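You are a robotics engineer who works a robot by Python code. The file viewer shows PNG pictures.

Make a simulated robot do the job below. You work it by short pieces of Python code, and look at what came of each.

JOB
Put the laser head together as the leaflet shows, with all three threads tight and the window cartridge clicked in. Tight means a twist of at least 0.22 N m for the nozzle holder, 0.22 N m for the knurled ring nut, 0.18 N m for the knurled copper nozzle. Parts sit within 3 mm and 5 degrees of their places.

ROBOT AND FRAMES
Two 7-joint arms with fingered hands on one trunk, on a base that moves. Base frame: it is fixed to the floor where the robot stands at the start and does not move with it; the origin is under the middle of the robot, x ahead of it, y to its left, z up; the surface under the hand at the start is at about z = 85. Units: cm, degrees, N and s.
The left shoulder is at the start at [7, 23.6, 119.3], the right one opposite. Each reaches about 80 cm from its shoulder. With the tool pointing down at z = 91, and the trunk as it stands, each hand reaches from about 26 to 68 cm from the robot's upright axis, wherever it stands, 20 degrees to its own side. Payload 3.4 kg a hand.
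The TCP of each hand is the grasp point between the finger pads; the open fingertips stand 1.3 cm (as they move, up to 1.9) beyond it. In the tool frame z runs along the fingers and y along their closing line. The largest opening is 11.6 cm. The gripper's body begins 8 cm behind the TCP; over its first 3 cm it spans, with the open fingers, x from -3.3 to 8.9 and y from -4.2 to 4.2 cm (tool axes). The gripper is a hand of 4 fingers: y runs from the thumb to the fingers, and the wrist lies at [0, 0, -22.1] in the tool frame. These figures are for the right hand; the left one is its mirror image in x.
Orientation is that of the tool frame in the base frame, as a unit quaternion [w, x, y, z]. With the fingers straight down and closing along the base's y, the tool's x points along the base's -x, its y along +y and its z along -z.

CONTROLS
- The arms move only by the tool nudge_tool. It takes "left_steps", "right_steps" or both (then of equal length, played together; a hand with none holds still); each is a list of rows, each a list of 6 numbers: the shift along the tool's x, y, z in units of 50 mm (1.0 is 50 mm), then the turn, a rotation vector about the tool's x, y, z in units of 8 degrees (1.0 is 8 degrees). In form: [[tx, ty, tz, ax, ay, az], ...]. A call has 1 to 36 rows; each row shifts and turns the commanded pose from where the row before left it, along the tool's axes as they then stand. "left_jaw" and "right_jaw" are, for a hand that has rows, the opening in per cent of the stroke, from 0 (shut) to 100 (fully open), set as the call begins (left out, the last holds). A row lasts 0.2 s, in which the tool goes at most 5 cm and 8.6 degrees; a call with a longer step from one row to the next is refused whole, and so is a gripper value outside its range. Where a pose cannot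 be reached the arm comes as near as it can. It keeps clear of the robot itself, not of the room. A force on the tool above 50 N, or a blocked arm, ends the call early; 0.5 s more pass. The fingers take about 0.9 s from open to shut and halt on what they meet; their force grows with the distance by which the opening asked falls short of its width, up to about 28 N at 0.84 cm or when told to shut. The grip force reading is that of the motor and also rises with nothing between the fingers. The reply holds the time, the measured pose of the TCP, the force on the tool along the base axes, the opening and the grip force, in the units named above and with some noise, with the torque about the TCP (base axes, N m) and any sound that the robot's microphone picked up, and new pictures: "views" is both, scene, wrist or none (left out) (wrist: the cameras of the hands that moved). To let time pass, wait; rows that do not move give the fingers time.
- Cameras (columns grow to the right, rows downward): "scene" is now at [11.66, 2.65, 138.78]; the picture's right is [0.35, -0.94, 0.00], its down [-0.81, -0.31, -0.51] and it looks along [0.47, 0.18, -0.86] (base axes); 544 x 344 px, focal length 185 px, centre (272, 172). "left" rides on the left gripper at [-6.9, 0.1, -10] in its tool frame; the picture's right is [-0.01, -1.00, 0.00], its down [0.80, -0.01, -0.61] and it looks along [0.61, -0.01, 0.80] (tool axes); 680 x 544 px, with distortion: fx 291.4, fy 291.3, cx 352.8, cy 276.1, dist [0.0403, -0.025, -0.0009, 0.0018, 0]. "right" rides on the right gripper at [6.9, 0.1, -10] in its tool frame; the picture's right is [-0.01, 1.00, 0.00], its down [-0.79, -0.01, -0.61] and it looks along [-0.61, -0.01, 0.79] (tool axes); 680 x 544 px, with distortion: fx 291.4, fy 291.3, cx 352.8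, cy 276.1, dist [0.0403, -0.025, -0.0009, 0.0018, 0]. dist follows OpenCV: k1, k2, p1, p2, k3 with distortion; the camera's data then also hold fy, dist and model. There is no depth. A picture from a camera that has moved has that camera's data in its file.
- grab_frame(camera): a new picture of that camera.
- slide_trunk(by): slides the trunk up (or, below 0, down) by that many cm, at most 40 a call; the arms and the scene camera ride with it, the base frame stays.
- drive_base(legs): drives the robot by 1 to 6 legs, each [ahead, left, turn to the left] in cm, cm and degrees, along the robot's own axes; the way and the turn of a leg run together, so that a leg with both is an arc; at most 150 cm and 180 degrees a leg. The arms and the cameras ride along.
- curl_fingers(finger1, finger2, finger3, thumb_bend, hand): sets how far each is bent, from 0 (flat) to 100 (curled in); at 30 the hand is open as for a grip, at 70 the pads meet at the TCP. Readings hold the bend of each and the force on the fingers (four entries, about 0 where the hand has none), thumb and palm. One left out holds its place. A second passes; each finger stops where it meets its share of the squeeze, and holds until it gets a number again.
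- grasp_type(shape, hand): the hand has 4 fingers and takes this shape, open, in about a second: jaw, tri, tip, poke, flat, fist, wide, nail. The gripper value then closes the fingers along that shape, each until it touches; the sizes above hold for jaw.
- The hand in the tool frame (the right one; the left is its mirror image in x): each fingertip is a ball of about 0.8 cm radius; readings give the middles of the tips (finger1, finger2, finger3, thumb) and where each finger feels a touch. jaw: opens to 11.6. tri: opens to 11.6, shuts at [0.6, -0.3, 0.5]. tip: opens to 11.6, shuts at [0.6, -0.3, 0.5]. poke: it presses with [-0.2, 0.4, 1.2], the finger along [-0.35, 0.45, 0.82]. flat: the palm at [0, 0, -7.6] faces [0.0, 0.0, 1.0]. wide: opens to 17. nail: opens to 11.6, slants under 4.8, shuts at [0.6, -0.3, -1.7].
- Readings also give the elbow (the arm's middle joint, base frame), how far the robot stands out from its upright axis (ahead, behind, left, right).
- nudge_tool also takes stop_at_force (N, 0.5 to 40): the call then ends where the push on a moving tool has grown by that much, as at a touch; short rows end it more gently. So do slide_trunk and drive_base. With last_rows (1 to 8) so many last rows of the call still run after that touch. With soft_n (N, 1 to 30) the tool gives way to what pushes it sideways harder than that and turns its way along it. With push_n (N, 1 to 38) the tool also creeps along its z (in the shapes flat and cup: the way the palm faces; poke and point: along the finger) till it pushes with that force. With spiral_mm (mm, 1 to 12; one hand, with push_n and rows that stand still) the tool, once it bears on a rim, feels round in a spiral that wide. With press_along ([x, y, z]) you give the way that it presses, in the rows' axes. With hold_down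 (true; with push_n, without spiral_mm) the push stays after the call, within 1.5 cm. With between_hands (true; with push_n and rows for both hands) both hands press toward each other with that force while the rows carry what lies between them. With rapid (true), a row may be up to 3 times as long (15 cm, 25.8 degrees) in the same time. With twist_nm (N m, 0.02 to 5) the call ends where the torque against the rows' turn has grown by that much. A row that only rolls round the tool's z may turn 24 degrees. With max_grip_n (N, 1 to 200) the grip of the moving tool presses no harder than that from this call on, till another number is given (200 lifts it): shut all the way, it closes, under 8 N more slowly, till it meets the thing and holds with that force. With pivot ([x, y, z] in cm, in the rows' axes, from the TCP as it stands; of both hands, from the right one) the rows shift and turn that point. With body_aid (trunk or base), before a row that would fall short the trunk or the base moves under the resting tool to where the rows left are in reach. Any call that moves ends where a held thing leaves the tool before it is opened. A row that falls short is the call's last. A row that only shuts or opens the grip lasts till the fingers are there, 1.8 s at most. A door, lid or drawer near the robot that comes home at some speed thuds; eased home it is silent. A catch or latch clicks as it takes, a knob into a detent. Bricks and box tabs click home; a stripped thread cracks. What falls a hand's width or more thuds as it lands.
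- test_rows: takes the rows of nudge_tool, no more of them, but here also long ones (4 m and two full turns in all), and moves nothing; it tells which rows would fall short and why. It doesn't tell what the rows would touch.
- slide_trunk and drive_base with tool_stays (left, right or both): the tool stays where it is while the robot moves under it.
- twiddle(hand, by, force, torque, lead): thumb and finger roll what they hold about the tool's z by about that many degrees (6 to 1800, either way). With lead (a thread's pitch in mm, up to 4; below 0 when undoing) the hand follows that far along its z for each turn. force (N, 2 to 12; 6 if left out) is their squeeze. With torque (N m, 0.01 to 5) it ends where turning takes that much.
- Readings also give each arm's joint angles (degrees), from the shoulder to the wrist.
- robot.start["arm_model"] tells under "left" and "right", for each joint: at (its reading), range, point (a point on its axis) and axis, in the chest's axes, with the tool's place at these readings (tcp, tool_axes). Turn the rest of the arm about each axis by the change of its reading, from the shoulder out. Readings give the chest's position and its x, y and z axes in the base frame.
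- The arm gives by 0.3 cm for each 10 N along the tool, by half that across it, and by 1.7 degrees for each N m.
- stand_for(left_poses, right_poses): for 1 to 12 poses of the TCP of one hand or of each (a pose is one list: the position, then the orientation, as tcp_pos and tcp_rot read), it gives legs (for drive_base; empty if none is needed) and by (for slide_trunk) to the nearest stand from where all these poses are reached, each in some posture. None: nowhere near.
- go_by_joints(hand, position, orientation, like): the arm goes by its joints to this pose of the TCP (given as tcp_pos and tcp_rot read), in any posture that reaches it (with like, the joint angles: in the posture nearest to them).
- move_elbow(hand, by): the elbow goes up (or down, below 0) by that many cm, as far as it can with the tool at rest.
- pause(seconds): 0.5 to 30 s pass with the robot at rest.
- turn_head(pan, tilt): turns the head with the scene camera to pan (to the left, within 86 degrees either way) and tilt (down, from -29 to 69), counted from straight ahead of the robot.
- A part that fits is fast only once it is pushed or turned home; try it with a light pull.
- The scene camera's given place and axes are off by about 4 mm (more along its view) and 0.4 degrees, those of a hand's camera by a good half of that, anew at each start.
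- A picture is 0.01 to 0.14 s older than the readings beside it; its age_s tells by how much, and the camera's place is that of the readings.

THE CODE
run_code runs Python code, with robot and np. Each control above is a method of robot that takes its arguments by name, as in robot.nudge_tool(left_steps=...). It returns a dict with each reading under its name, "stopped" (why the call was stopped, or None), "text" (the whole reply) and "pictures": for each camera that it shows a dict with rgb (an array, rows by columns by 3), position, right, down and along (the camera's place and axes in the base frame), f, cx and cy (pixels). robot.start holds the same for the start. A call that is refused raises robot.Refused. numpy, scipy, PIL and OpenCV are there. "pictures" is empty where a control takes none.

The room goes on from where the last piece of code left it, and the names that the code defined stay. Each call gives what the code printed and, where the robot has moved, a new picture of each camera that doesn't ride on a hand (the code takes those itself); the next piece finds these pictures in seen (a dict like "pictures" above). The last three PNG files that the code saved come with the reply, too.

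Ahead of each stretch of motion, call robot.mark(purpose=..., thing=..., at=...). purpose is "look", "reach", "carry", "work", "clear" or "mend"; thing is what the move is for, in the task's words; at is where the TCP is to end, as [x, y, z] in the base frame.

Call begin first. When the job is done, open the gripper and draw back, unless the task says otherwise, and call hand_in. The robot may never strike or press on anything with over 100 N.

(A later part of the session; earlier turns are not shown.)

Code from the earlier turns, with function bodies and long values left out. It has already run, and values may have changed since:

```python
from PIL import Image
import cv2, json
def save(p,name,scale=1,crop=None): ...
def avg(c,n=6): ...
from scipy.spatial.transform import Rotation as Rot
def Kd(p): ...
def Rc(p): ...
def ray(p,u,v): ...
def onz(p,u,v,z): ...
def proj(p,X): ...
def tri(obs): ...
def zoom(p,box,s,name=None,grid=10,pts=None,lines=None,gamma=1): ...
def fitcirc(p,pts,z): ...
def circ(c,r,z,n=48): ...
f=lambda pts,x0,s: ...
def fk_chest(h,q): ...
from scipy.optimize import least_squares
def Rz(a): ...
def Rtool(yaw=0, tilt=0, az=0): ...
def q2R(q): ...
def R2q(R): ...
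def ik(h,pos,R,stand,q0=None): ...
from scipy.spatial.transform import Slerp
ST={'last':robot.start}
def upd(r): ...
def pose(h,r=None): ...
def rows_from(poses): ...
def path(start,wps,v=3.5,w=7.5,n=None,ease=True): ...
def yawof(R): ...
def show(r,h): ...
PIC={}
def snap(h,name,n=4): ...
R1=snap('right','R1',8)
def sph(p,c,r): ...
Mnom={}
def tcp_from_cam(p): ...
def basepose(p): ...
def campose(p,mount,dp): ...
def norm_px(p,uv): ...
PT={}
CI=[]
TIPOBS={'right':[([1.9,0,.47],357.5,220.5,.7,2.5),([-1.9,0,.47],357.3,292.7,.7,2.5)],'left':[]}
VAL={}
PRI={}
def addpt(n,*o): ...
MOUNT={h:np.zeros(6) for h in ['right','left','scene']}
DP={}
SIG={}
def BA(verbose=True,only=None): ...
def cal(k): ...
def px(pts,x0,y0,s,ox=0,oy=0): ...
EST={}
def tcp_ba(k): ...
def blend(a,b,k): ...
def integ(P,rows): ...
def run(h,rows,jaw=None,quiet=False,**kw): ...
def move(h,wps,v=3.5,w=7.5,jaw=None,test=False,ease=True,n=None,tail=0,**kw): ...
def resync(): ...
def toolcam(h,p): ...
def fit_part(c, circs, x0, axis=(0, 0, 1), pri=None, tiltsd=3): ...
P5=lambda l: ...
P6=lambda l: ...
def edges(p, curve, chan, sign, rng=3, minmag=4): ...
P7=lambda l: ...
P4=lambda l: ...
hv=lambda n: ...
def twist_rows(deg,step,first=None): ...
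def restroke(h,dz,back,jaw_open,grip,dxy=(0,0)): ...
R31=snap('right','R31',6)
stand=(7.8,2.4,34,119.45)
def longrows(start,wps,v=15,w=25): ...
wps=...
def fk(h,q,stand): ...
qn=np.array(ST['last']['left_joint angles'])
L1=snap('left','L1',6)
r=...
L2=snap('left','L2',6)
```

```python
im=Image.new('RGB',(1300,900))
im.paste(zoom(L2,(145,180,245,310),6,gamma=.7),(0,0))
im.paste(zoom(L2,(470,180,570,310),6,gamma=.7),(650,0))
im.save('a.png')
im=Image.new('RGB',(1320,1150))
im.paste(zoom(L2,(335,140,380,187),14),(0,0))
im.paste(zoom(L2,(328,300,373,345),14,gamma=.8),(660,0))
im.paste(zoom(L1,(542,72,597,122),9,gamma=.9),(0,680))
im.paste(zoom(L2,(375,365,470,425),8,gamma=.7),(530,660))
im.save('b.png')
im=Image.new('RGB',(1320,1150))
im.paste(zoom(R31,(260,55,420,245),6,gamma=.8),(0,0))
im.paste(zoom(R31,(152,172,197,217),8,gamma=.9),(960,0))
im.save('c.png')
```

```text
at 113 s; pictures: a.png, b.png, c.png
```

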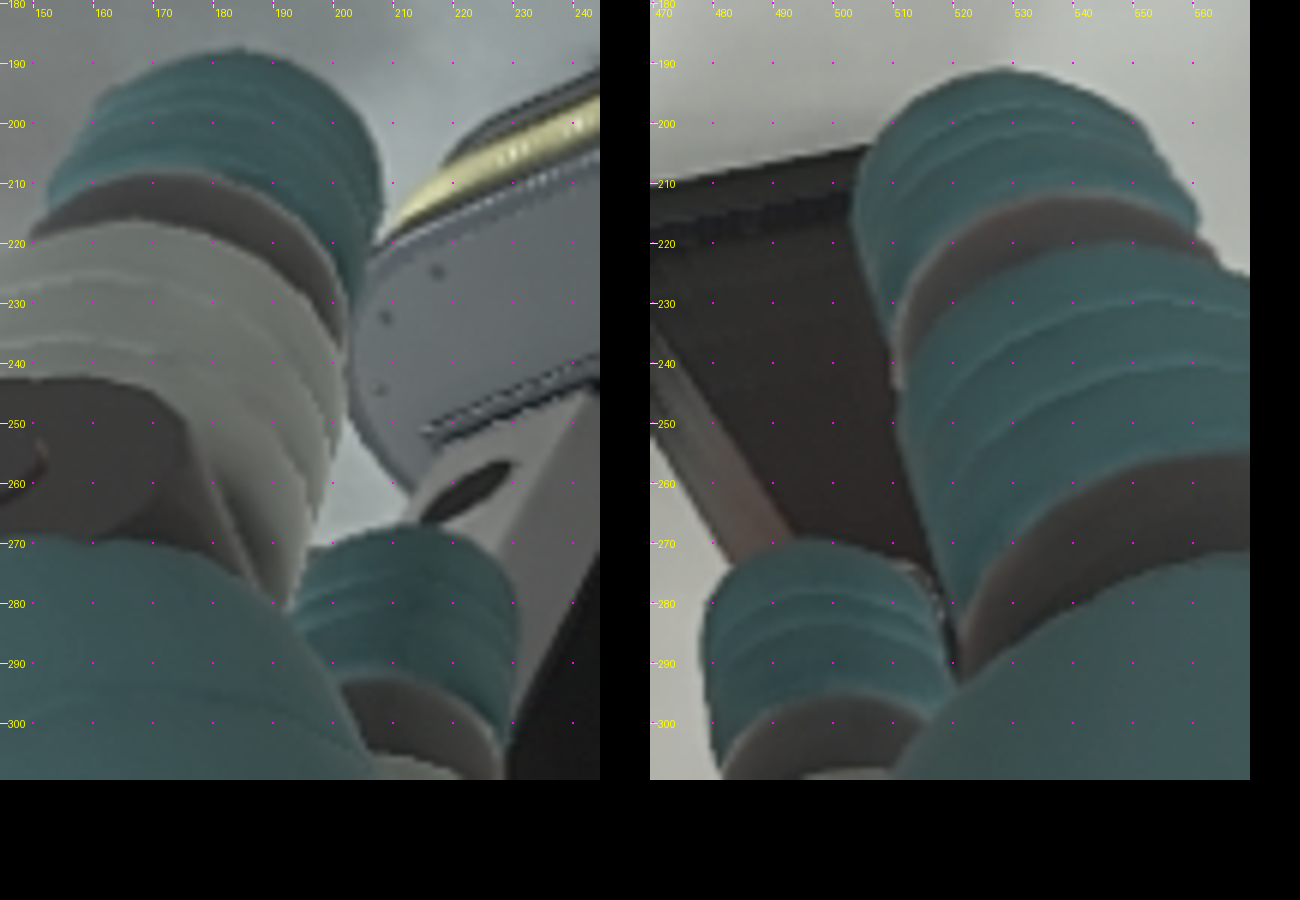

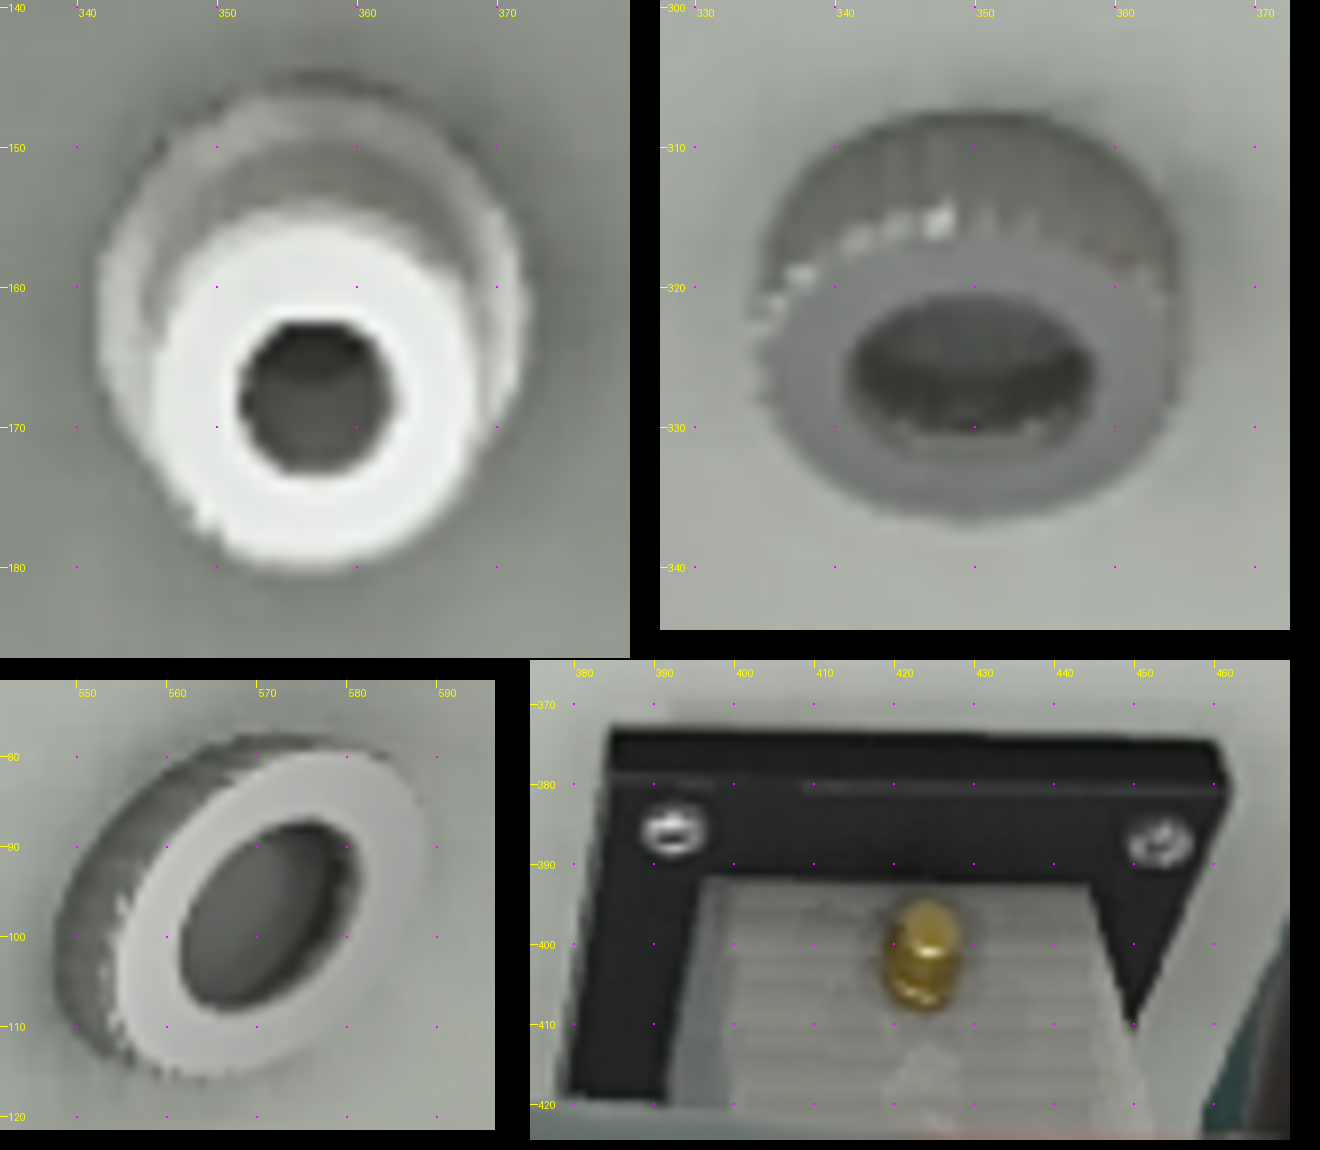

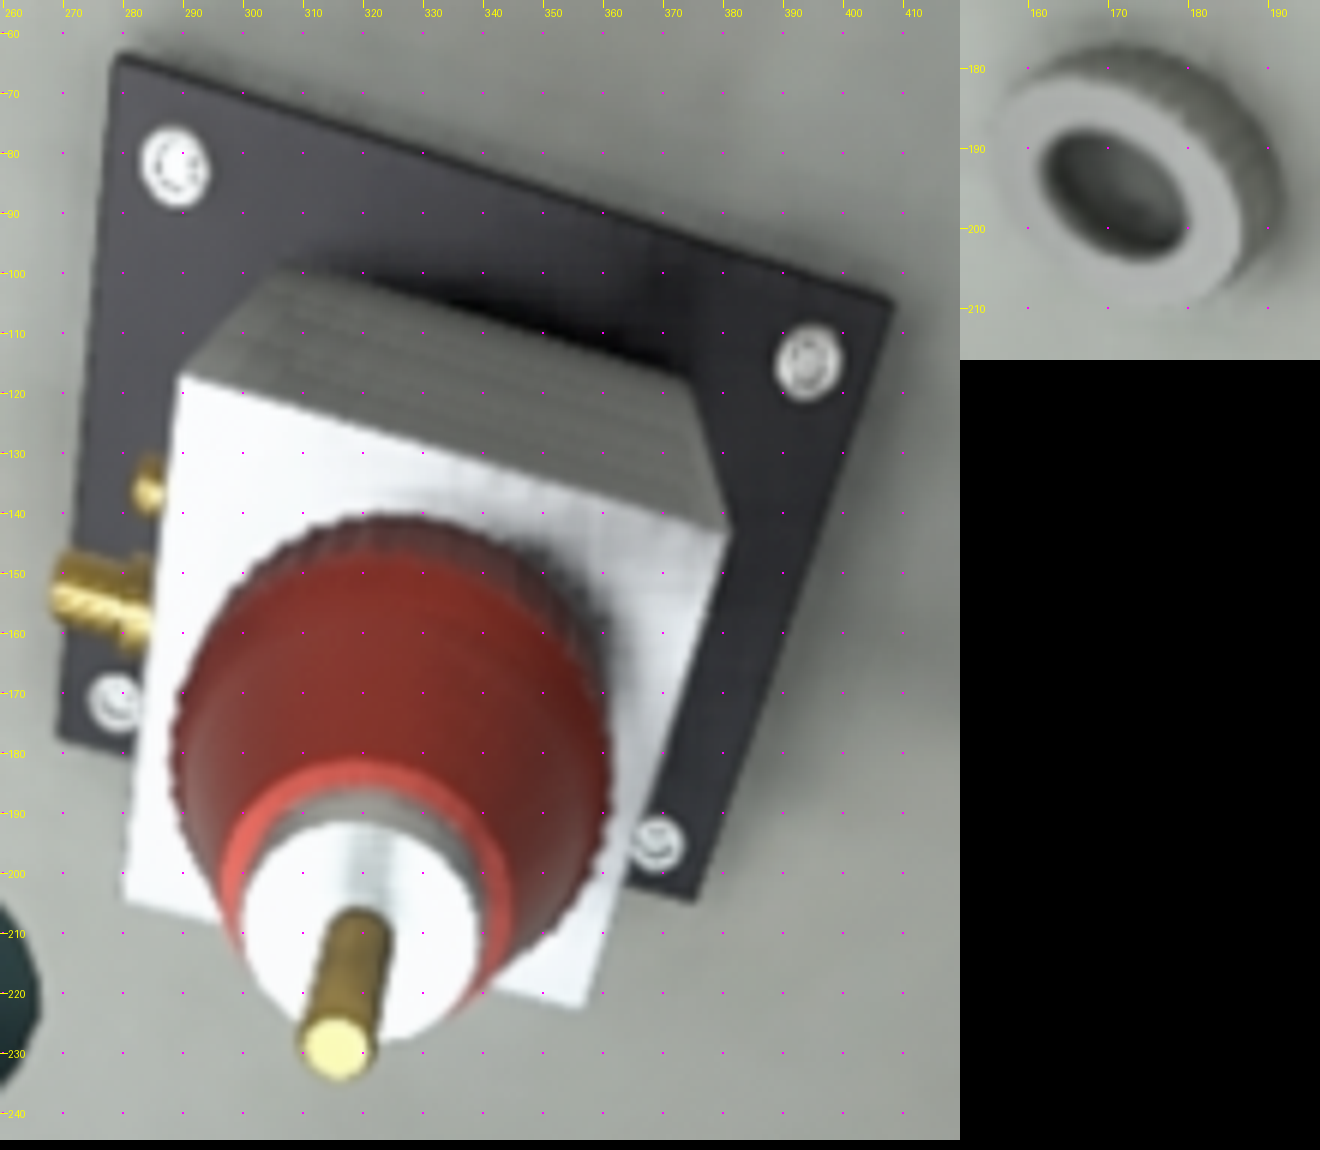

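```python
tcR=toolcam('right',R1)
def mirror_pt(u,v,X0):
    o,w=ray(tcR,u,v); s=(np.array(X0)-o)@w; X=o+w*s; return [-X[0],X[1],X[2]]
TIPOBS['left']=[]
for X0,(ru,rv),(rut,rvt),(lu,lv),(lut,lvt) in [([1.9,5.9,.3],(507.5,220),(532,195.8),(208.5,212),(184,187.7)),([1.9,-5.9,.3],(208.3,223),(183,198.7),(503.2,215),(528,191)),
      ([-1.9,5.9,.3],(482.5,293),(501,275),(231.3,285),(213,266.7)),([-1.9,-5.9,.3],(233,296),(215,276.6),(477.8,287),(496,269.2))]:
    TIPOBS['left'].append((mirror_pt(ru,rv,X0),lu,lv,.8,8)); TIPOBS['left'].append((mirror_pt(rut,rvt,np.array(X0)+[.5,np.sign(X0[1])*.7,.4]),lut,lvt,8,.8))
addpt('cer_top',('L2',357.1,168),('R17',409,377))
addpt('nut_top',('L2',349.7,326.2),('L1',571.6,97.5),('R31',170.8,195.7))
addpt('s_nl',('L2',392.5,385.7),('R31',279,171.6)); addpt('s_fl',('L2',453.3,387.3),('R31',288.8,82.4))
addpt('s_fr',('R31',394.3,115)); addpt('s_nr',('R31',369,195)); addpt('fl',('R31',289.3,116.7)); addpt('fr',('R31',381.3,143.6)); addpt('nl',('R31',280,204.5)); addpt('nr',('R31',356.7,222.5))
VAL.update(cer=[25.1,57.07],cer_z=[86.7],cer_r=[.9],cer_ri=[.43],cer_rf=[1.25],cer_zf=[85.3],nut=[27.8,39.],nut_z=[86.4],nut_r=[1.7],nut_ri=[1.],H2=[41.05,23.54],H2_neck=[102.15],H2_stem=[104.6],H2_cone=[101.25])
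P14=lambda l:px(l,335,140,14)
CI.append(('L2','cer','cer_z','cer_r',P14([(152,400),(481,400),(315,574),(315,218),(440,520)])))
CI.append(('L2','cer','cer_z','cer_ri',P14([(237,400),(397,400),(315,318),(315,479)])))
CI.append(('L2','cer','cer_zf','cer_rf',P14([(96,310),(532,310),(315,88),(150,455),(485,450)])))
CI.append(('L2','cer','cer_zf','cer_r',P14([(315,138),(143,290)])))
CI.append(('L0','cer','tab_z','cer_rf',px([(262,105),(398,215),(350,135)],232,178,12)))
CI.append(('L0','cer','cer_z','cer_r',px([(162,255),(338,290),(262,359),(240,196)],232,178,12)))
CI.append(('L0','cer','cer_zf','cer_r',px([(265,143),(362,240)],232,178,12)))
P14=lambda l:px(l,328,300,14,660)
CI.append(('L2','nut','nut_z','nut_r',P14([(752,360),(1190,350),(972,528)])))
CI.append(('L2','nut','nut_z','nut_ri',P14([(846,375),(1096,372),(972,293)])))
CI.append(('L2','nut','tab_z','nut_r',P14([(975,108),(830,155),(1120,155)])))
CI.append(('L1','nut','nut_z','nut_ri',px([(180,940),(362,878),(310,820),(230,1012)],542,72,9,0,680)))
CI.append(('L1','nut','tab_z','nut_r',px([(53,955),(130,820),(270,734)],542,72,9,0,680)))
P6=lambda l:px(l,260,55,6)
CI.append(('R31','H2','H2_neck','neck_r',P6([(360,822),(243,925),(481,940),(385,1042)])))
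CI.append(('R31','H2','H2_cone','cone_r',P6([(360,757),(221,885),(513,910)])))
CI.append(('R31','H2','H2_stem','stem_r',P6([(338,1012),(338,1082),(298,1047),(377,1049)])))
CI.append(('R31','H2','H2_neck','stem_r',P6([(360,906)])))
import time; t0=time.time()
BA(only=['L1','L2','R31','cer','nut','H2','body']); print(time.time()-t0)
```

```text
mount right [ 0.05 -0.24  0.4  -0.03 -0.08 -0.14] [0.03 0.02 0.06 0.05 0.07 0.07]
mount left [ 0.14  0.05  0.01 -0.08  0.03 -0.07] [0.03 0.04 0.03 0.12 0.11 0.08]
mount scene [ 0.08  0.19 -0.57  0.02  0.65  0.12] [0.19 0.21 0.14 0.2  0.17 0.13]
dp L1 [-0.    0.04 -0.02  0.04  0.01  0.01]
dp L2 [ 0.   -0.06  0.04 -0.03  0.   -0.01]
dp R31 [-0.    0.05  0.01  0.01 -0.01 -0.  ]
nut_top [27.8  39.   86.36] +- [0.05 0.05 0.08]
cer_top [25.12 57.11 86.72] +- [0.06 0.07 0.11]
body [41.05 23.55] +- [0.02 0.03]
body_z [95.88] +- [0.07]
body_zr [97.04] +- [0.08]
cer [25.13 57.11] +- [0.05 0.06]
cer_z [86.74] +- [0.12]
cer_r [0.96] +- [0.02]
cer_ri [0.44] +- [0.02]
cer_zf [85.22] +- [0.15]
cer_rf [1.27] +- [0.02]
nut [27.82 38.87] +- [0.05 0.11]
nut_z [86.24] +- [0.11]
nut_r [1.85] +- [0.04]
nut_ri [1.04] +- [0.03]
H2 [41.02 23.53] +- [0.11 0.04]
H2_neck [102.23] +- [0.24]
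H2_cone [101.33] +- [0.29]
H2_stem [104.66] +- [0.21]
  big lens_r/lens_z0@R3 [-1.76  0.13  0.21  1.76  2.31]
  big neck_r/cone_z@R0 [-0.81 -2.25]
  big neck_r/neck_z@R20 [ 1.    0.27 -0.89  2.29  1.13]
36.74667525291443
at 113 s; pictures: none, as the robot has not moved
```

```python
def BAl(pics,names=(),mount=None,verbose=True):
    # light fit: only these pictures' poses and these values are free
    idx={};x0=[]
    def add(k,v): v=np.atleast_1d(np.array(v,float)); idx[k]=slice(len(x0),len(x0)+len(v)); x0.extend(v)
    for n,v in PT.items():
        if n not in VAL: VAL[n]=tri([(cal(a),u,w) for a,u,w in v])[0]
    for k in pics: add('P'+k,DP.get(k,np.zeros(6)))
    for n in names: add(n,VAL[n])
    if mount: add('M',MOUNT[mount]); m0=MOUNT[mount].copy()
    po=[(n,o[0],norm_px(PIC[o[0]],[o[1:3]])[0]) for n,v in PT.items() for o in v if n in names or o[0] in pics]
    co=[(c,norm_px(PIC[c[0]],c[4])) for c in CI if c[0] in pics or any(n in names for n in c[1:4])]
    allp={k for _,k,_ in po}|{c[0] for c,_ in co}
    fixed={k:campose(PIC[k],MOUNT[PIC[k]['hand']],DP.get(k,np.zeros(6))) for k in allp if k not in pics}
    BP={k:basepose(PIC[k]) for k in pics}
    def res(x,lab=False):
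        g=lambda n:x[idx[n]] if n in idx else np.atleast_1d(np.array(VAL[n],float))
        cm=dict(fixed); r=[];L=[]
        for k in pics:
            h=PIC[k]['hand']; t,R=BP[k]; dp=x[idx['P'+k]]; m=x[idx['M']] if mount==h else MOUNT[h]
            R=cv2.Rodrigues(np.radians(dp[3:]))[0]@R; tm,M=Mnom.get(h,(np.zeros(3),np.eye(3)))
            cm[k]=(t+dp[:3]+R@(tm+m[:3]),R@cv2.Rodrigues(np.radians(m[3:]))[0]@M)
            r.append(dp/SIG.get(k,[.07,.07,.07,.08,.08,.08])); L.append(k)
        if mount: r.append((x[idx['M']]-m0)/[.04,.04,.05,.1,.1,.1]); L.append('M')
        for n,k,nn in po:
            t,R=cm[k]; c=(g(n)-t)@R; r.append((c[:2]/c[2]-nn[:2])*PIC[k]['f']/.6); L.append(n+'@'+k)
        for c,nn in co:
            t,R=cm[c[0]]; w=nn@R.T; s=(g(c[2])[0]-t[2])/w[:,2]; X=t+w*s[:,None]
            dv=X[:,:2]-g(c[1])[:2]; u=dv/np.linalg.norm(dv,axis=1)[:,None]
            Q=np.c_[g(c[1])[:2]+u*g(c[3])[0],X[:,2]]; cq=(Q-t)@R; pq=cq[:,:2]/cq[:,2:]
            ct=(Q+1e-3*np.c_[-u[:,1],u[:,0],np.zeros(len(u))]-t)@R; tg=ct[:,:2]/ct[:,2:]-pq; tg/=np.linalg.norm(tg,axis=1)[:,None]
            e=nn[:,:2]-pq; r.append((e[:,0]*tg[:,1]-e[:,1]*tg[:,0])*PIC[c[0]]['f']/.6); L.append(c[3]+'/'+c[2]+'@'+c[0])
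        for n,(v,s) in PRI.items():
            if n in idx: r.append((x[idx[n]]-v)/s); L.append('pri'+n)
        return (r,L) if lab else np.concatenate(r)
    s=least_squares(res,np.array(x0),loss='soft_l1',f_scale=2.,max_nfev=30); x=s.x
    sd=np.sqrt(np.diag(np.linalg.pinv(s.jac.T@s.jac)))
    for k in pics: DP[k]=x[idx['P'+k]]
    for n in names: VAL[n]=x[idx[n]]
    if mount: MOUNT[mount]=x[idx['M']]
    if verbose:
        for k in pics: print(k,'dp',DP[k],'tcp',tcp_ba(k)[0])
        for n in names: print(n,VAL[n],'+-',sd[idx[n]])
        if mount: print('mount',MOUNT[mount])
        for a,l in zip(*res(x,True)):
            if np.abs(a).max()>2.2: print('  big',l,a)
EST['left']=tcp_ba('L2')
Cc=np.array(VAL['cer']); Rg=Rtool(120); pin=np.array([-.6,-.3,0])
r=move('left',[(np.r_[Cc,92]-Rg@pin,Rg)],v=2.5,jaw=35)
L3=snap('left','L3',6); save(L3,'a.png',1.5); print(r['left_bend'])
```

```text
t 115.2 stopped: None | pos [25.05 56.36 92.  ] yaw 119.9 z [0.001, -0.005, -1.0] F [-0.2, -0.6, -0.1] M [0.04, 0.03, -0.01] gap 4.0 grip 0.0
   tips [[-1.97, 2.79, 0.45], [1.88, 2.82, 0.51], [1.93, -2.81, 0.49], [-1.86, -2.75, 0.51]] ff [0.1, 0.0, 0.1, 0.1, 0.0, 0.0] q [87.8, 73.1, -97.1, 105.5, -93.0, 81.1, 28.8]
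    left joints allow a turn about the tool's z of : [200.0, -140.0]
   est [25.14 56.42 92.  ] pred [25.17 56.44 92.  ]
[56.0, 56.0, 56.0, 56.0]
at 115 s; pictures: scene, a.png
```

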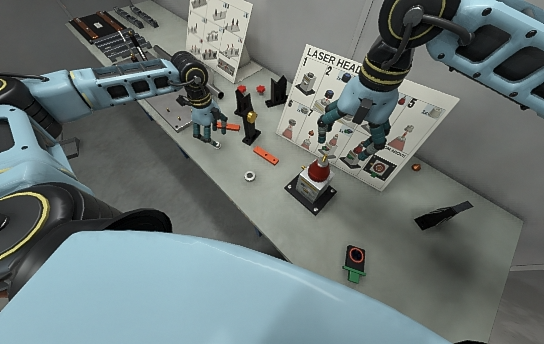

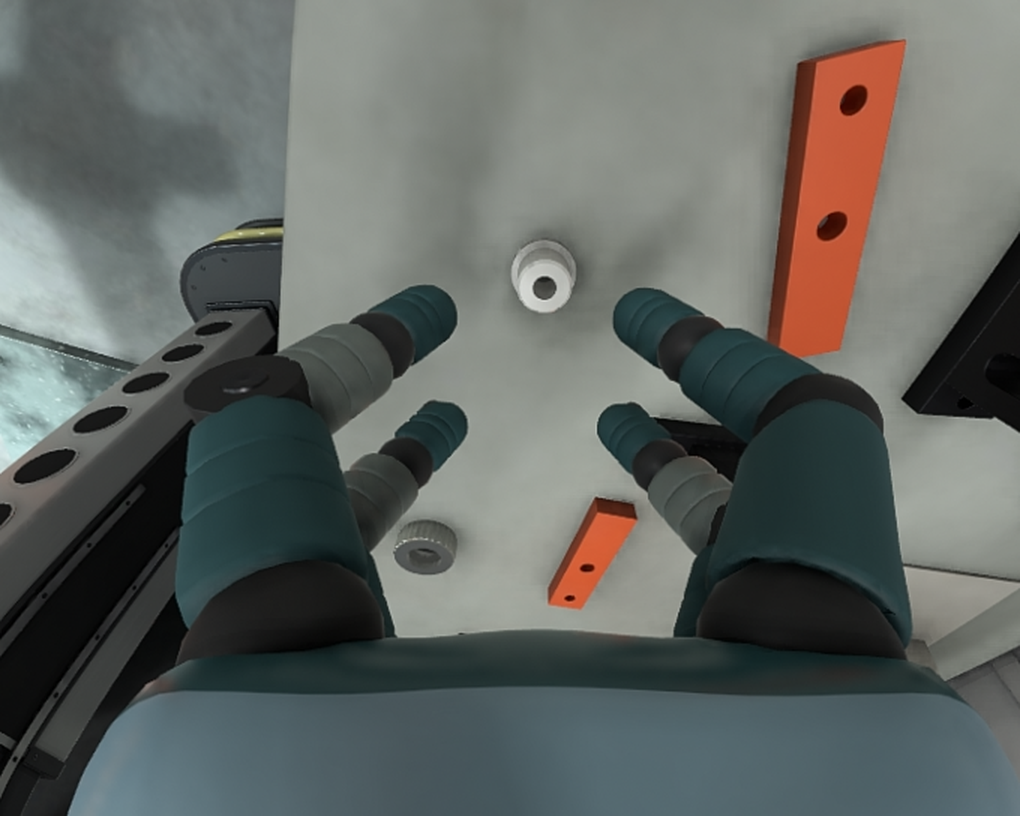

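```python
print(r['left_shape'])
c=cal('L3')
im=Image.new('RGB',(1400,800))
im.paste(zoom(L3,(335,153,392,215),12,lines=[proj(c,circ(Cc,.96,86.73)),proj(c,circ(Cc,1.27,85.22))]),(0,0))
im.paste(zoom(L3,(255,338,312,390),12,gamma=.8,pts=proj(c,VAL['nut_top'])),(700,0))
im.save('a.png')
```

```text
tri
at 115 s; pictures: a.png
```

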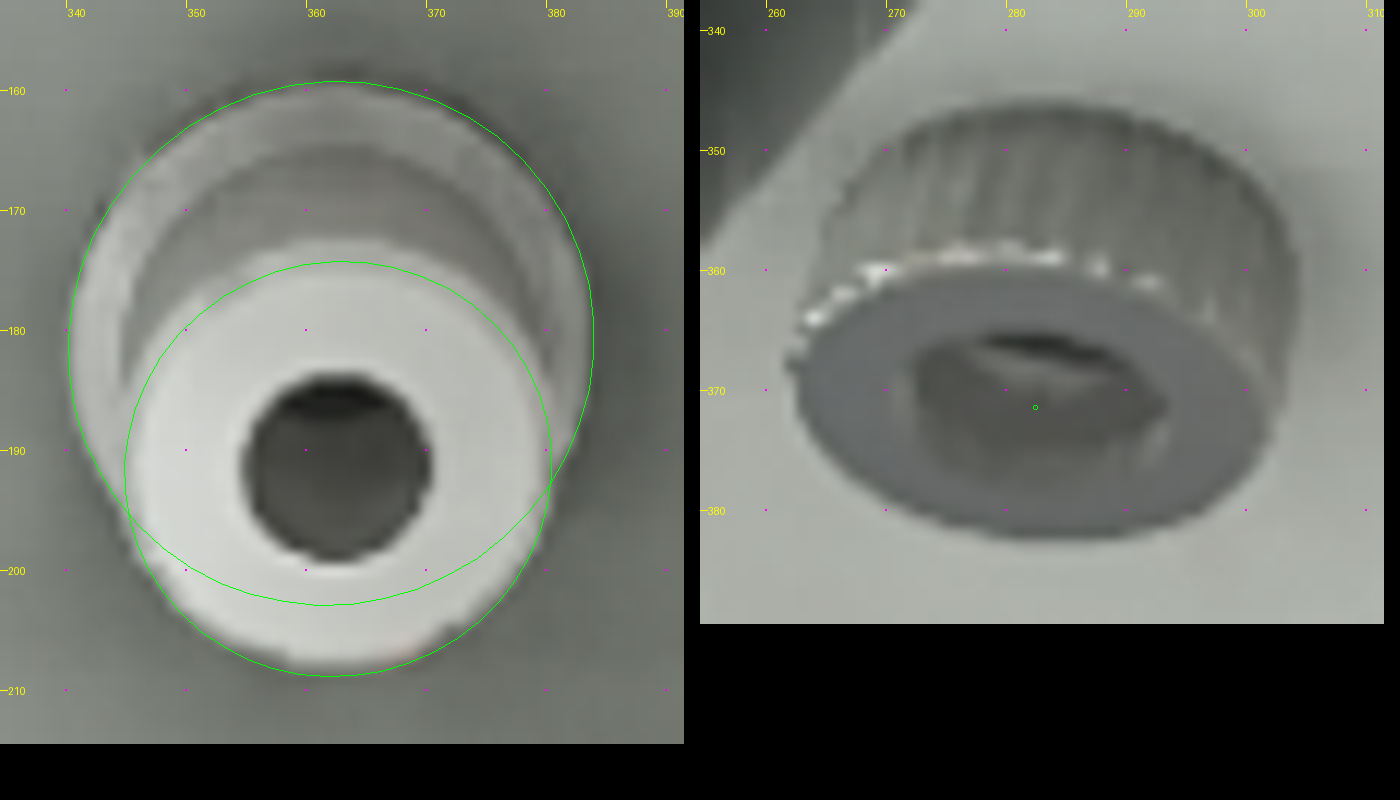

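```python
P12=lambda l:px(l,335,153,12)
addpt('cer_top',('L3',362.6,191.5))
CI.append(('L3','cer','cer_z','cer_ri',P12([(241,467),(434,467),(337,371),(337,565)])))
CI.append(('L3','cer','cer_zf','cer_rf',P12([(67,345),(595,340),(335,80)])))
CI.append(('L3','cer','cer_zf','cer_r',P12([(335,144),(118,350)])))
P12=lambda l:px(l,255,338,12,700)
CI.append(('L3','nut','nut_z','nut_r',P12([(790,375),(1281,420),(1060,543),(1010,262)])))
CI.append(('L3','nut','tab_z','nut_r',P12([(1040,100),(1180,140),(1298,270),(900,135)])))
addpt('nut_top',('L3',282.4,371.6))
BAl(['L3'],['cer','cer_z','cer_ri','cer_r','cer_zf','cer_rf','cer_top','nut','nut_z','nut_r','nut_top','nut_ri'])
EST['left']=tcp_ba('L3'); Cc=np.array(VAL['cer']); pin=np.array([-1.9,0,0])
r=move('left',[(np.r_[Cc,89]-Rg@pin,Rg),(np.r_[Cc,86.6]-Rg@pin,Rg)],v=1.6)
L4=snap('left','L4',4); c=cal('L4')
zoom(L4,(255,160,465,310),5,'a.png',lines=[proj(c,circ(Cc,.95,86.73)),proj(c,circ(Cc,1.27,85.22))],gamma=.8)
```

```text
L3 dp [ 0.01 -0.02  0.01 -0.   -0.01 -0.02] tcp [25.15 56.25 92.02]
cer [25.13 57.11] +- [0.01 0.02]
cer_z [86.72] +- [0.06]
cer_ri [0.44] +- [0.01]
cer_r [0.97] +- [0.02]
cer_zf [85.26] +- [0.09]
cer_rf [1.27] +- [0.01]
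cer_top [25.12 57.12 86.72] +- [0.03 0.03 0.07]
nut [27.81 38.92] +- [0.02 0.05]
nut_z [86.32] +- [0.06]
nut_r [1.83] +- [0.03]
nut_top [27.8  39.   86.37] +- [0.03 0.04 0.04]
nut_ri [1.03] +- [0.03]
t 116.8 stopped: None | pos [26.08 55.61 86.6 ] yaw 120.0 z [-0.003, 0.006, -1.0] F [-0.5, -1.7, 0.2] M [0.0, -0.01, 0.02] gap 4.0 grip 0.0
   tips [[-1.97, 2.79, 0.45], [1.88, 2.82, 0.51], [1.93, -2.81, 0.49], [-1.86, -2.75, 0.51]] ff [0.0, 0.0, 0.0, 0.0, 0.1, 0.1] q [84.7, 68.8, -102.9, 102.6, -96.4, 73.2, 31.3]
    left joints allow a turn about the tool's z of : [200.0, -140.0]
   est [26.08 55.51 86.6 ] pred [26.08 55.46 86.6 ]
at 117 s; pictures: scene, a.png
```

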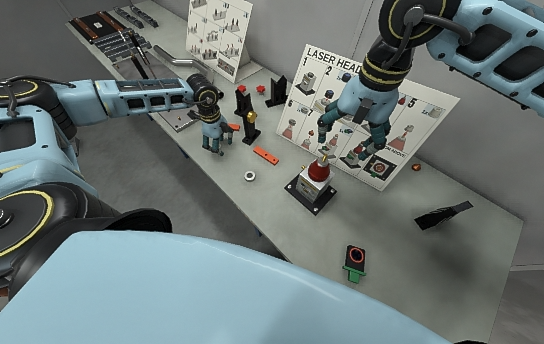

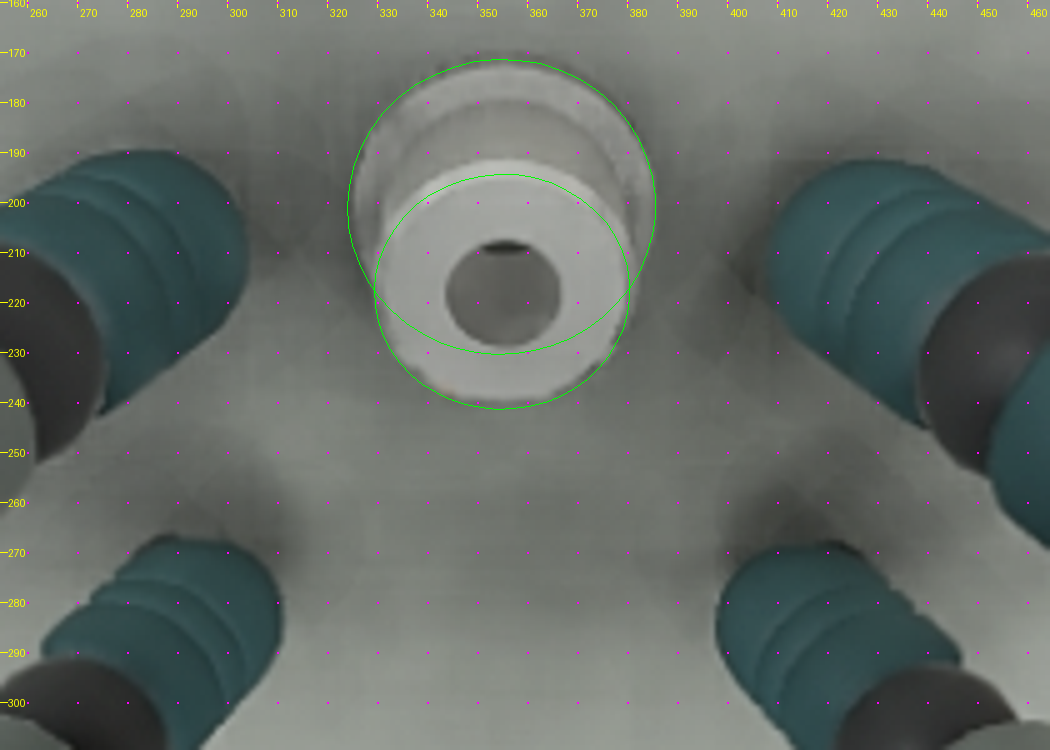

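```python
r=run('left',[[0]*6],jaw=0,max_grip_n=6)
L5=snap('left','L5',4)
zoom(L5,(255,160,465,310),5,'a.png',gamma=.8)
```

```text
t 118.4 stopped: None | pos [26.08 55.61 86.6 ] yaw 120.0 z [-0.003, 0.006, -1.0] F [-0.4, 0.1, 0.3] M [-0.02, -0.01, 0.03] gap 0.9 grip 6.5
   tips [[-1.85, 1.45, 0.51], [1.98, 0.65, 0.46], [1.89, -0.72, 0.49], [-1.83, -1.75, 0.52]] ff [2.4, 0.1, 0.0, 0.0, 2.6, 0.0] q [84.7, 68.8, -102.8, 102.7, -96.4, 73.2, 31.3]
    left_mean force : [-0.07, 0.2, 0.0]
    left_touch : [[-1.81, 0.95, 0.46], None, None, [-1.92, -1.02, 0.45]]
    right_mean force : [0.0, 0.14, 0.0]
    left joints allow a turn about the tool's z of : [200.0, -140.0]
   est [26.08 55.54 86.6 ] pred [26.08 55.51 86.6 ]
at 118 s; pictures: scene, a.png
```

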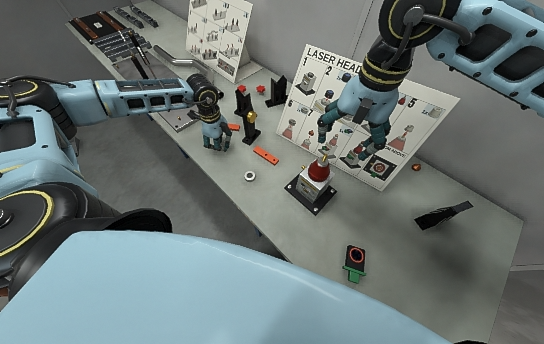

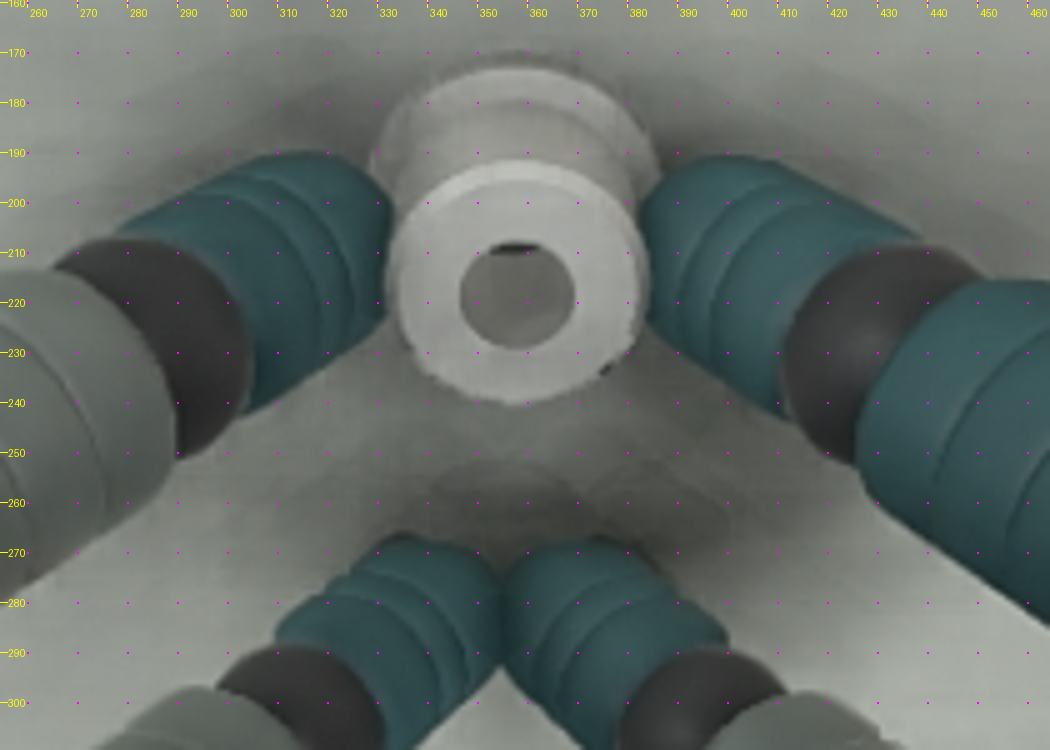

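```python
def move2(wl,wr,v=3.5,w=7.5,test=False,**kw):
    n=max(len(path(EST['left'],wl,v,w)),len(path(EST['right'],wr,v,w)))
    while True:
        a=path(EST['left'],wl,v,w,n); b=path(EST['right'],wr,v,w,n)
        if len(a)==len(b): break
        n=max(len(a),len(b))
    if test:
        t=robot.test_rows(left_steps=a,right_steps=b); print(n,t['text']); return t
    pred={'left':integ(EST['left'],a),'right':integ(EST['right'],b)}
    r=upd(robot.nudge_tool(left_steps=a,right_steps=b,**kw))
    for h in pred:
        m=pose(h); EST[h]=blend(pred[h],m,.3) if r['stopped'] is None and np.linalg.norm(pred[h][0]-m[0])<.45 else m
        show(r,h)
    return r
B=np.array([41.05,23.54]); Rg=Rtool(150); p=EST['left'][0]
wl=[([p[0],p[1],90],Rtool(120)),([27,53,101],Rtool(125)),([33,41,109.5],Rtool(137)),(np.r_[B,110.5]-Rg@pin,Rg)]
wr=[([55,11,110],Rtool(140)),([66,3,107],Rtool(75))]
t=move2(wl,wr,w=8.3,test=True)
if 'every row is in reach' in t['text']:
    robot.mark(purpose="carry",thing="ceramic ring",at=[42.7,22.6,103.8])
    r=move2(wl,wr,w=8.3,left_jaw=0,max_grip_n=9)
    L6=snap('left','L6',6); save(L6,'a.png',1.5); c=cal('L6')
    zoom(L6,(280,60,440,260),5,'b.png',lines=[proj(c,circ(B,.35,104.6)),proj(c,circ(B,1.29,102.15)),proj(c,[VAL[n] for n in ['fl','fr','nr','nl','fl']])],gamma=.8)
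```

```text
18 every row is in reach
left fingertips at the last pose, as now bent (base frame): [[40.3, 22.2, 110.0], [44.0, 21.0, 110.0], [44.7, 22.2, 110.0], [41.9, 25.0, 110.0]]
right fingertips at the last pose, as now bent (base frame): [[61.2, 2.1, 106.5], [62.2, 5.8, 106.5], [70.5, 3.5, 106.5], [69.5, -0.2, 106.6]]
t 123.4 stopped: None | pos [ 42.76  22.48 110.66] yaw 150.0 z [0.003, 0.003, -1.0] F [-0.2, -0.1, -0.5] M [0.0, 0.02, 0.0] gap 1.0 grip 8.7
   tips [[-1.88, 1.42, 0.42], [1.93, 0.61, 0.37], [1.89, -0.62, 0.44], [-1.8, -1.62, 0.45]] ff [8.9, 0.0, 0.0, 0.1, 8.9, 0.0] q [110.2, 12.9, -88.2, 92.5, -70.4, 95.1, 106.9]
    left_touch : [[-1.82, 0.88, 0.48], None, None, [-1.95, -1.12, 0.36]]
    left joints allow a turn about the tool's z of : [280.0, -110.0]
    right joints allow a turn about the tool's z of : [90.0, -250.0]
t 123.4 stopped: None | pos [ 65.88   2.85 107.  ] yaw 74.7 z [-0.002, -0.004, -1.0] F [-0.3, 0.9, 0.1] M [-0.01, -0.01, -0.02] gap 6.99 grip 0.0
   tips [[1.94, 4.25, 0.39], [-1.83, 4.32, 0.4], [-1.96, -4.29, 0.47], [1.86, -4.34, 0.36]] ff [0.0, 0.0, 0.1, 0.0, 0.0, 0.1] q [101.2, 61.2, -87.7, 95.1, -83.6, 101.7, 83.8]
    left_touch : [[-1.82, 0.88, 0.48], None, None, [-1.95, -1.12, 0.36]]
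    left joints allow a turn about the tool's z of : [280.0, -110.0]
    right joints allow a turn about the tool's z of : [90.0, -250.0]
at 123 s; pictures: scene, a.png, b.png
```

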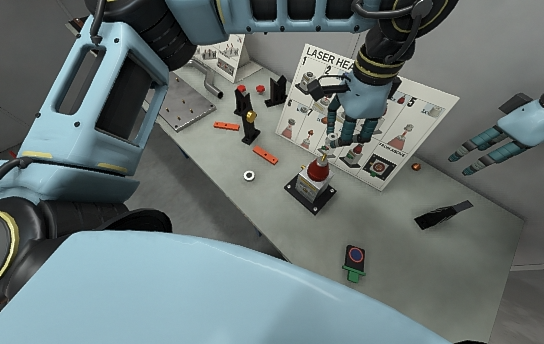

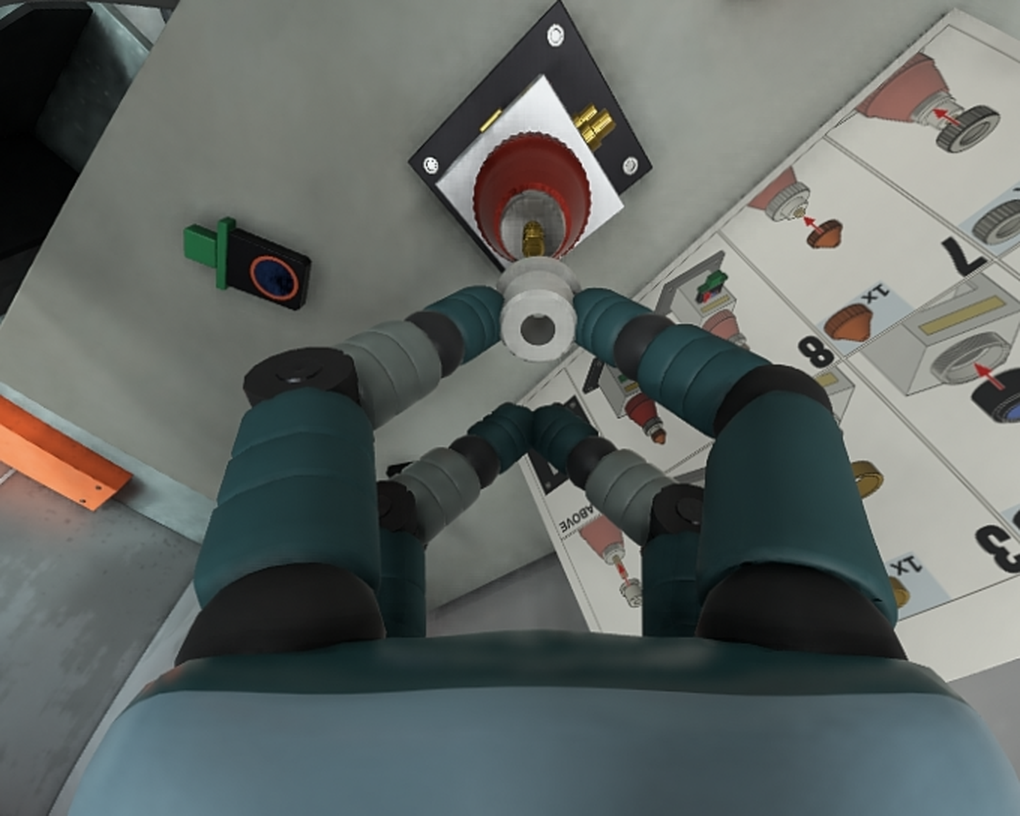

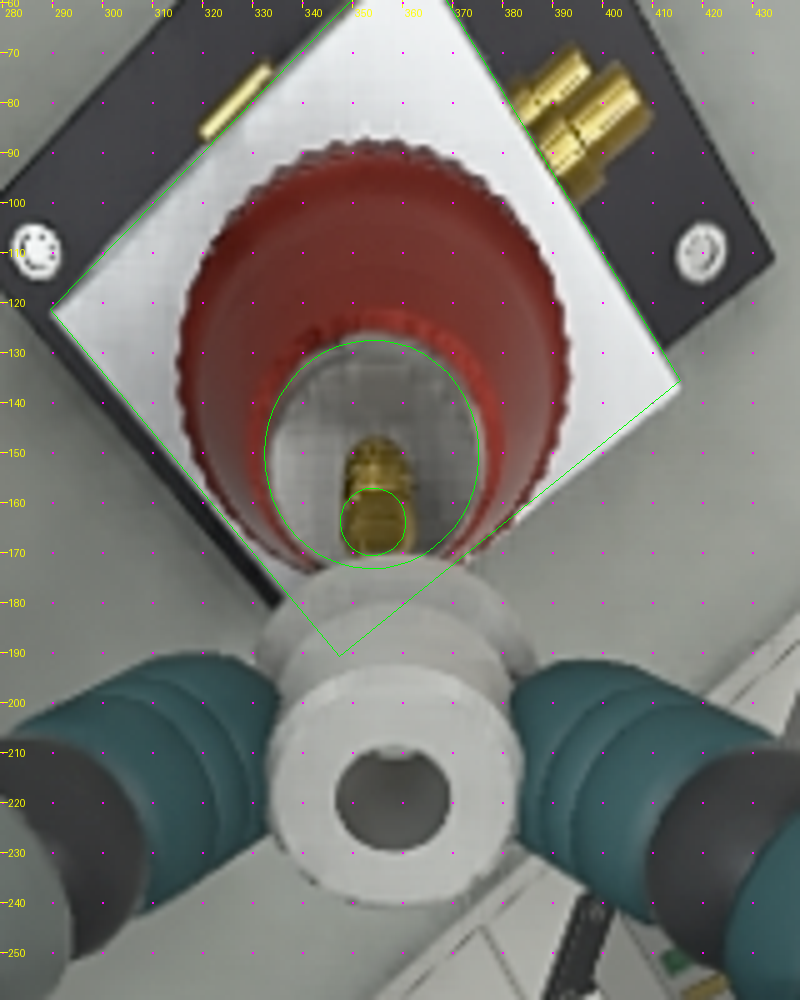

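```python
L6=snap('left','L6',10)
zoom(L6,(320,115,395,250),9,'a.png',gamma=.9)
zoom(L6,(265,0,440,150),7,'b.png',gamma=.9)
R32=snap('right','R32',6); save(R32,'c.png',1.5)
```

```text
at 123 s; pictures: a.png, b.png, c.png
```

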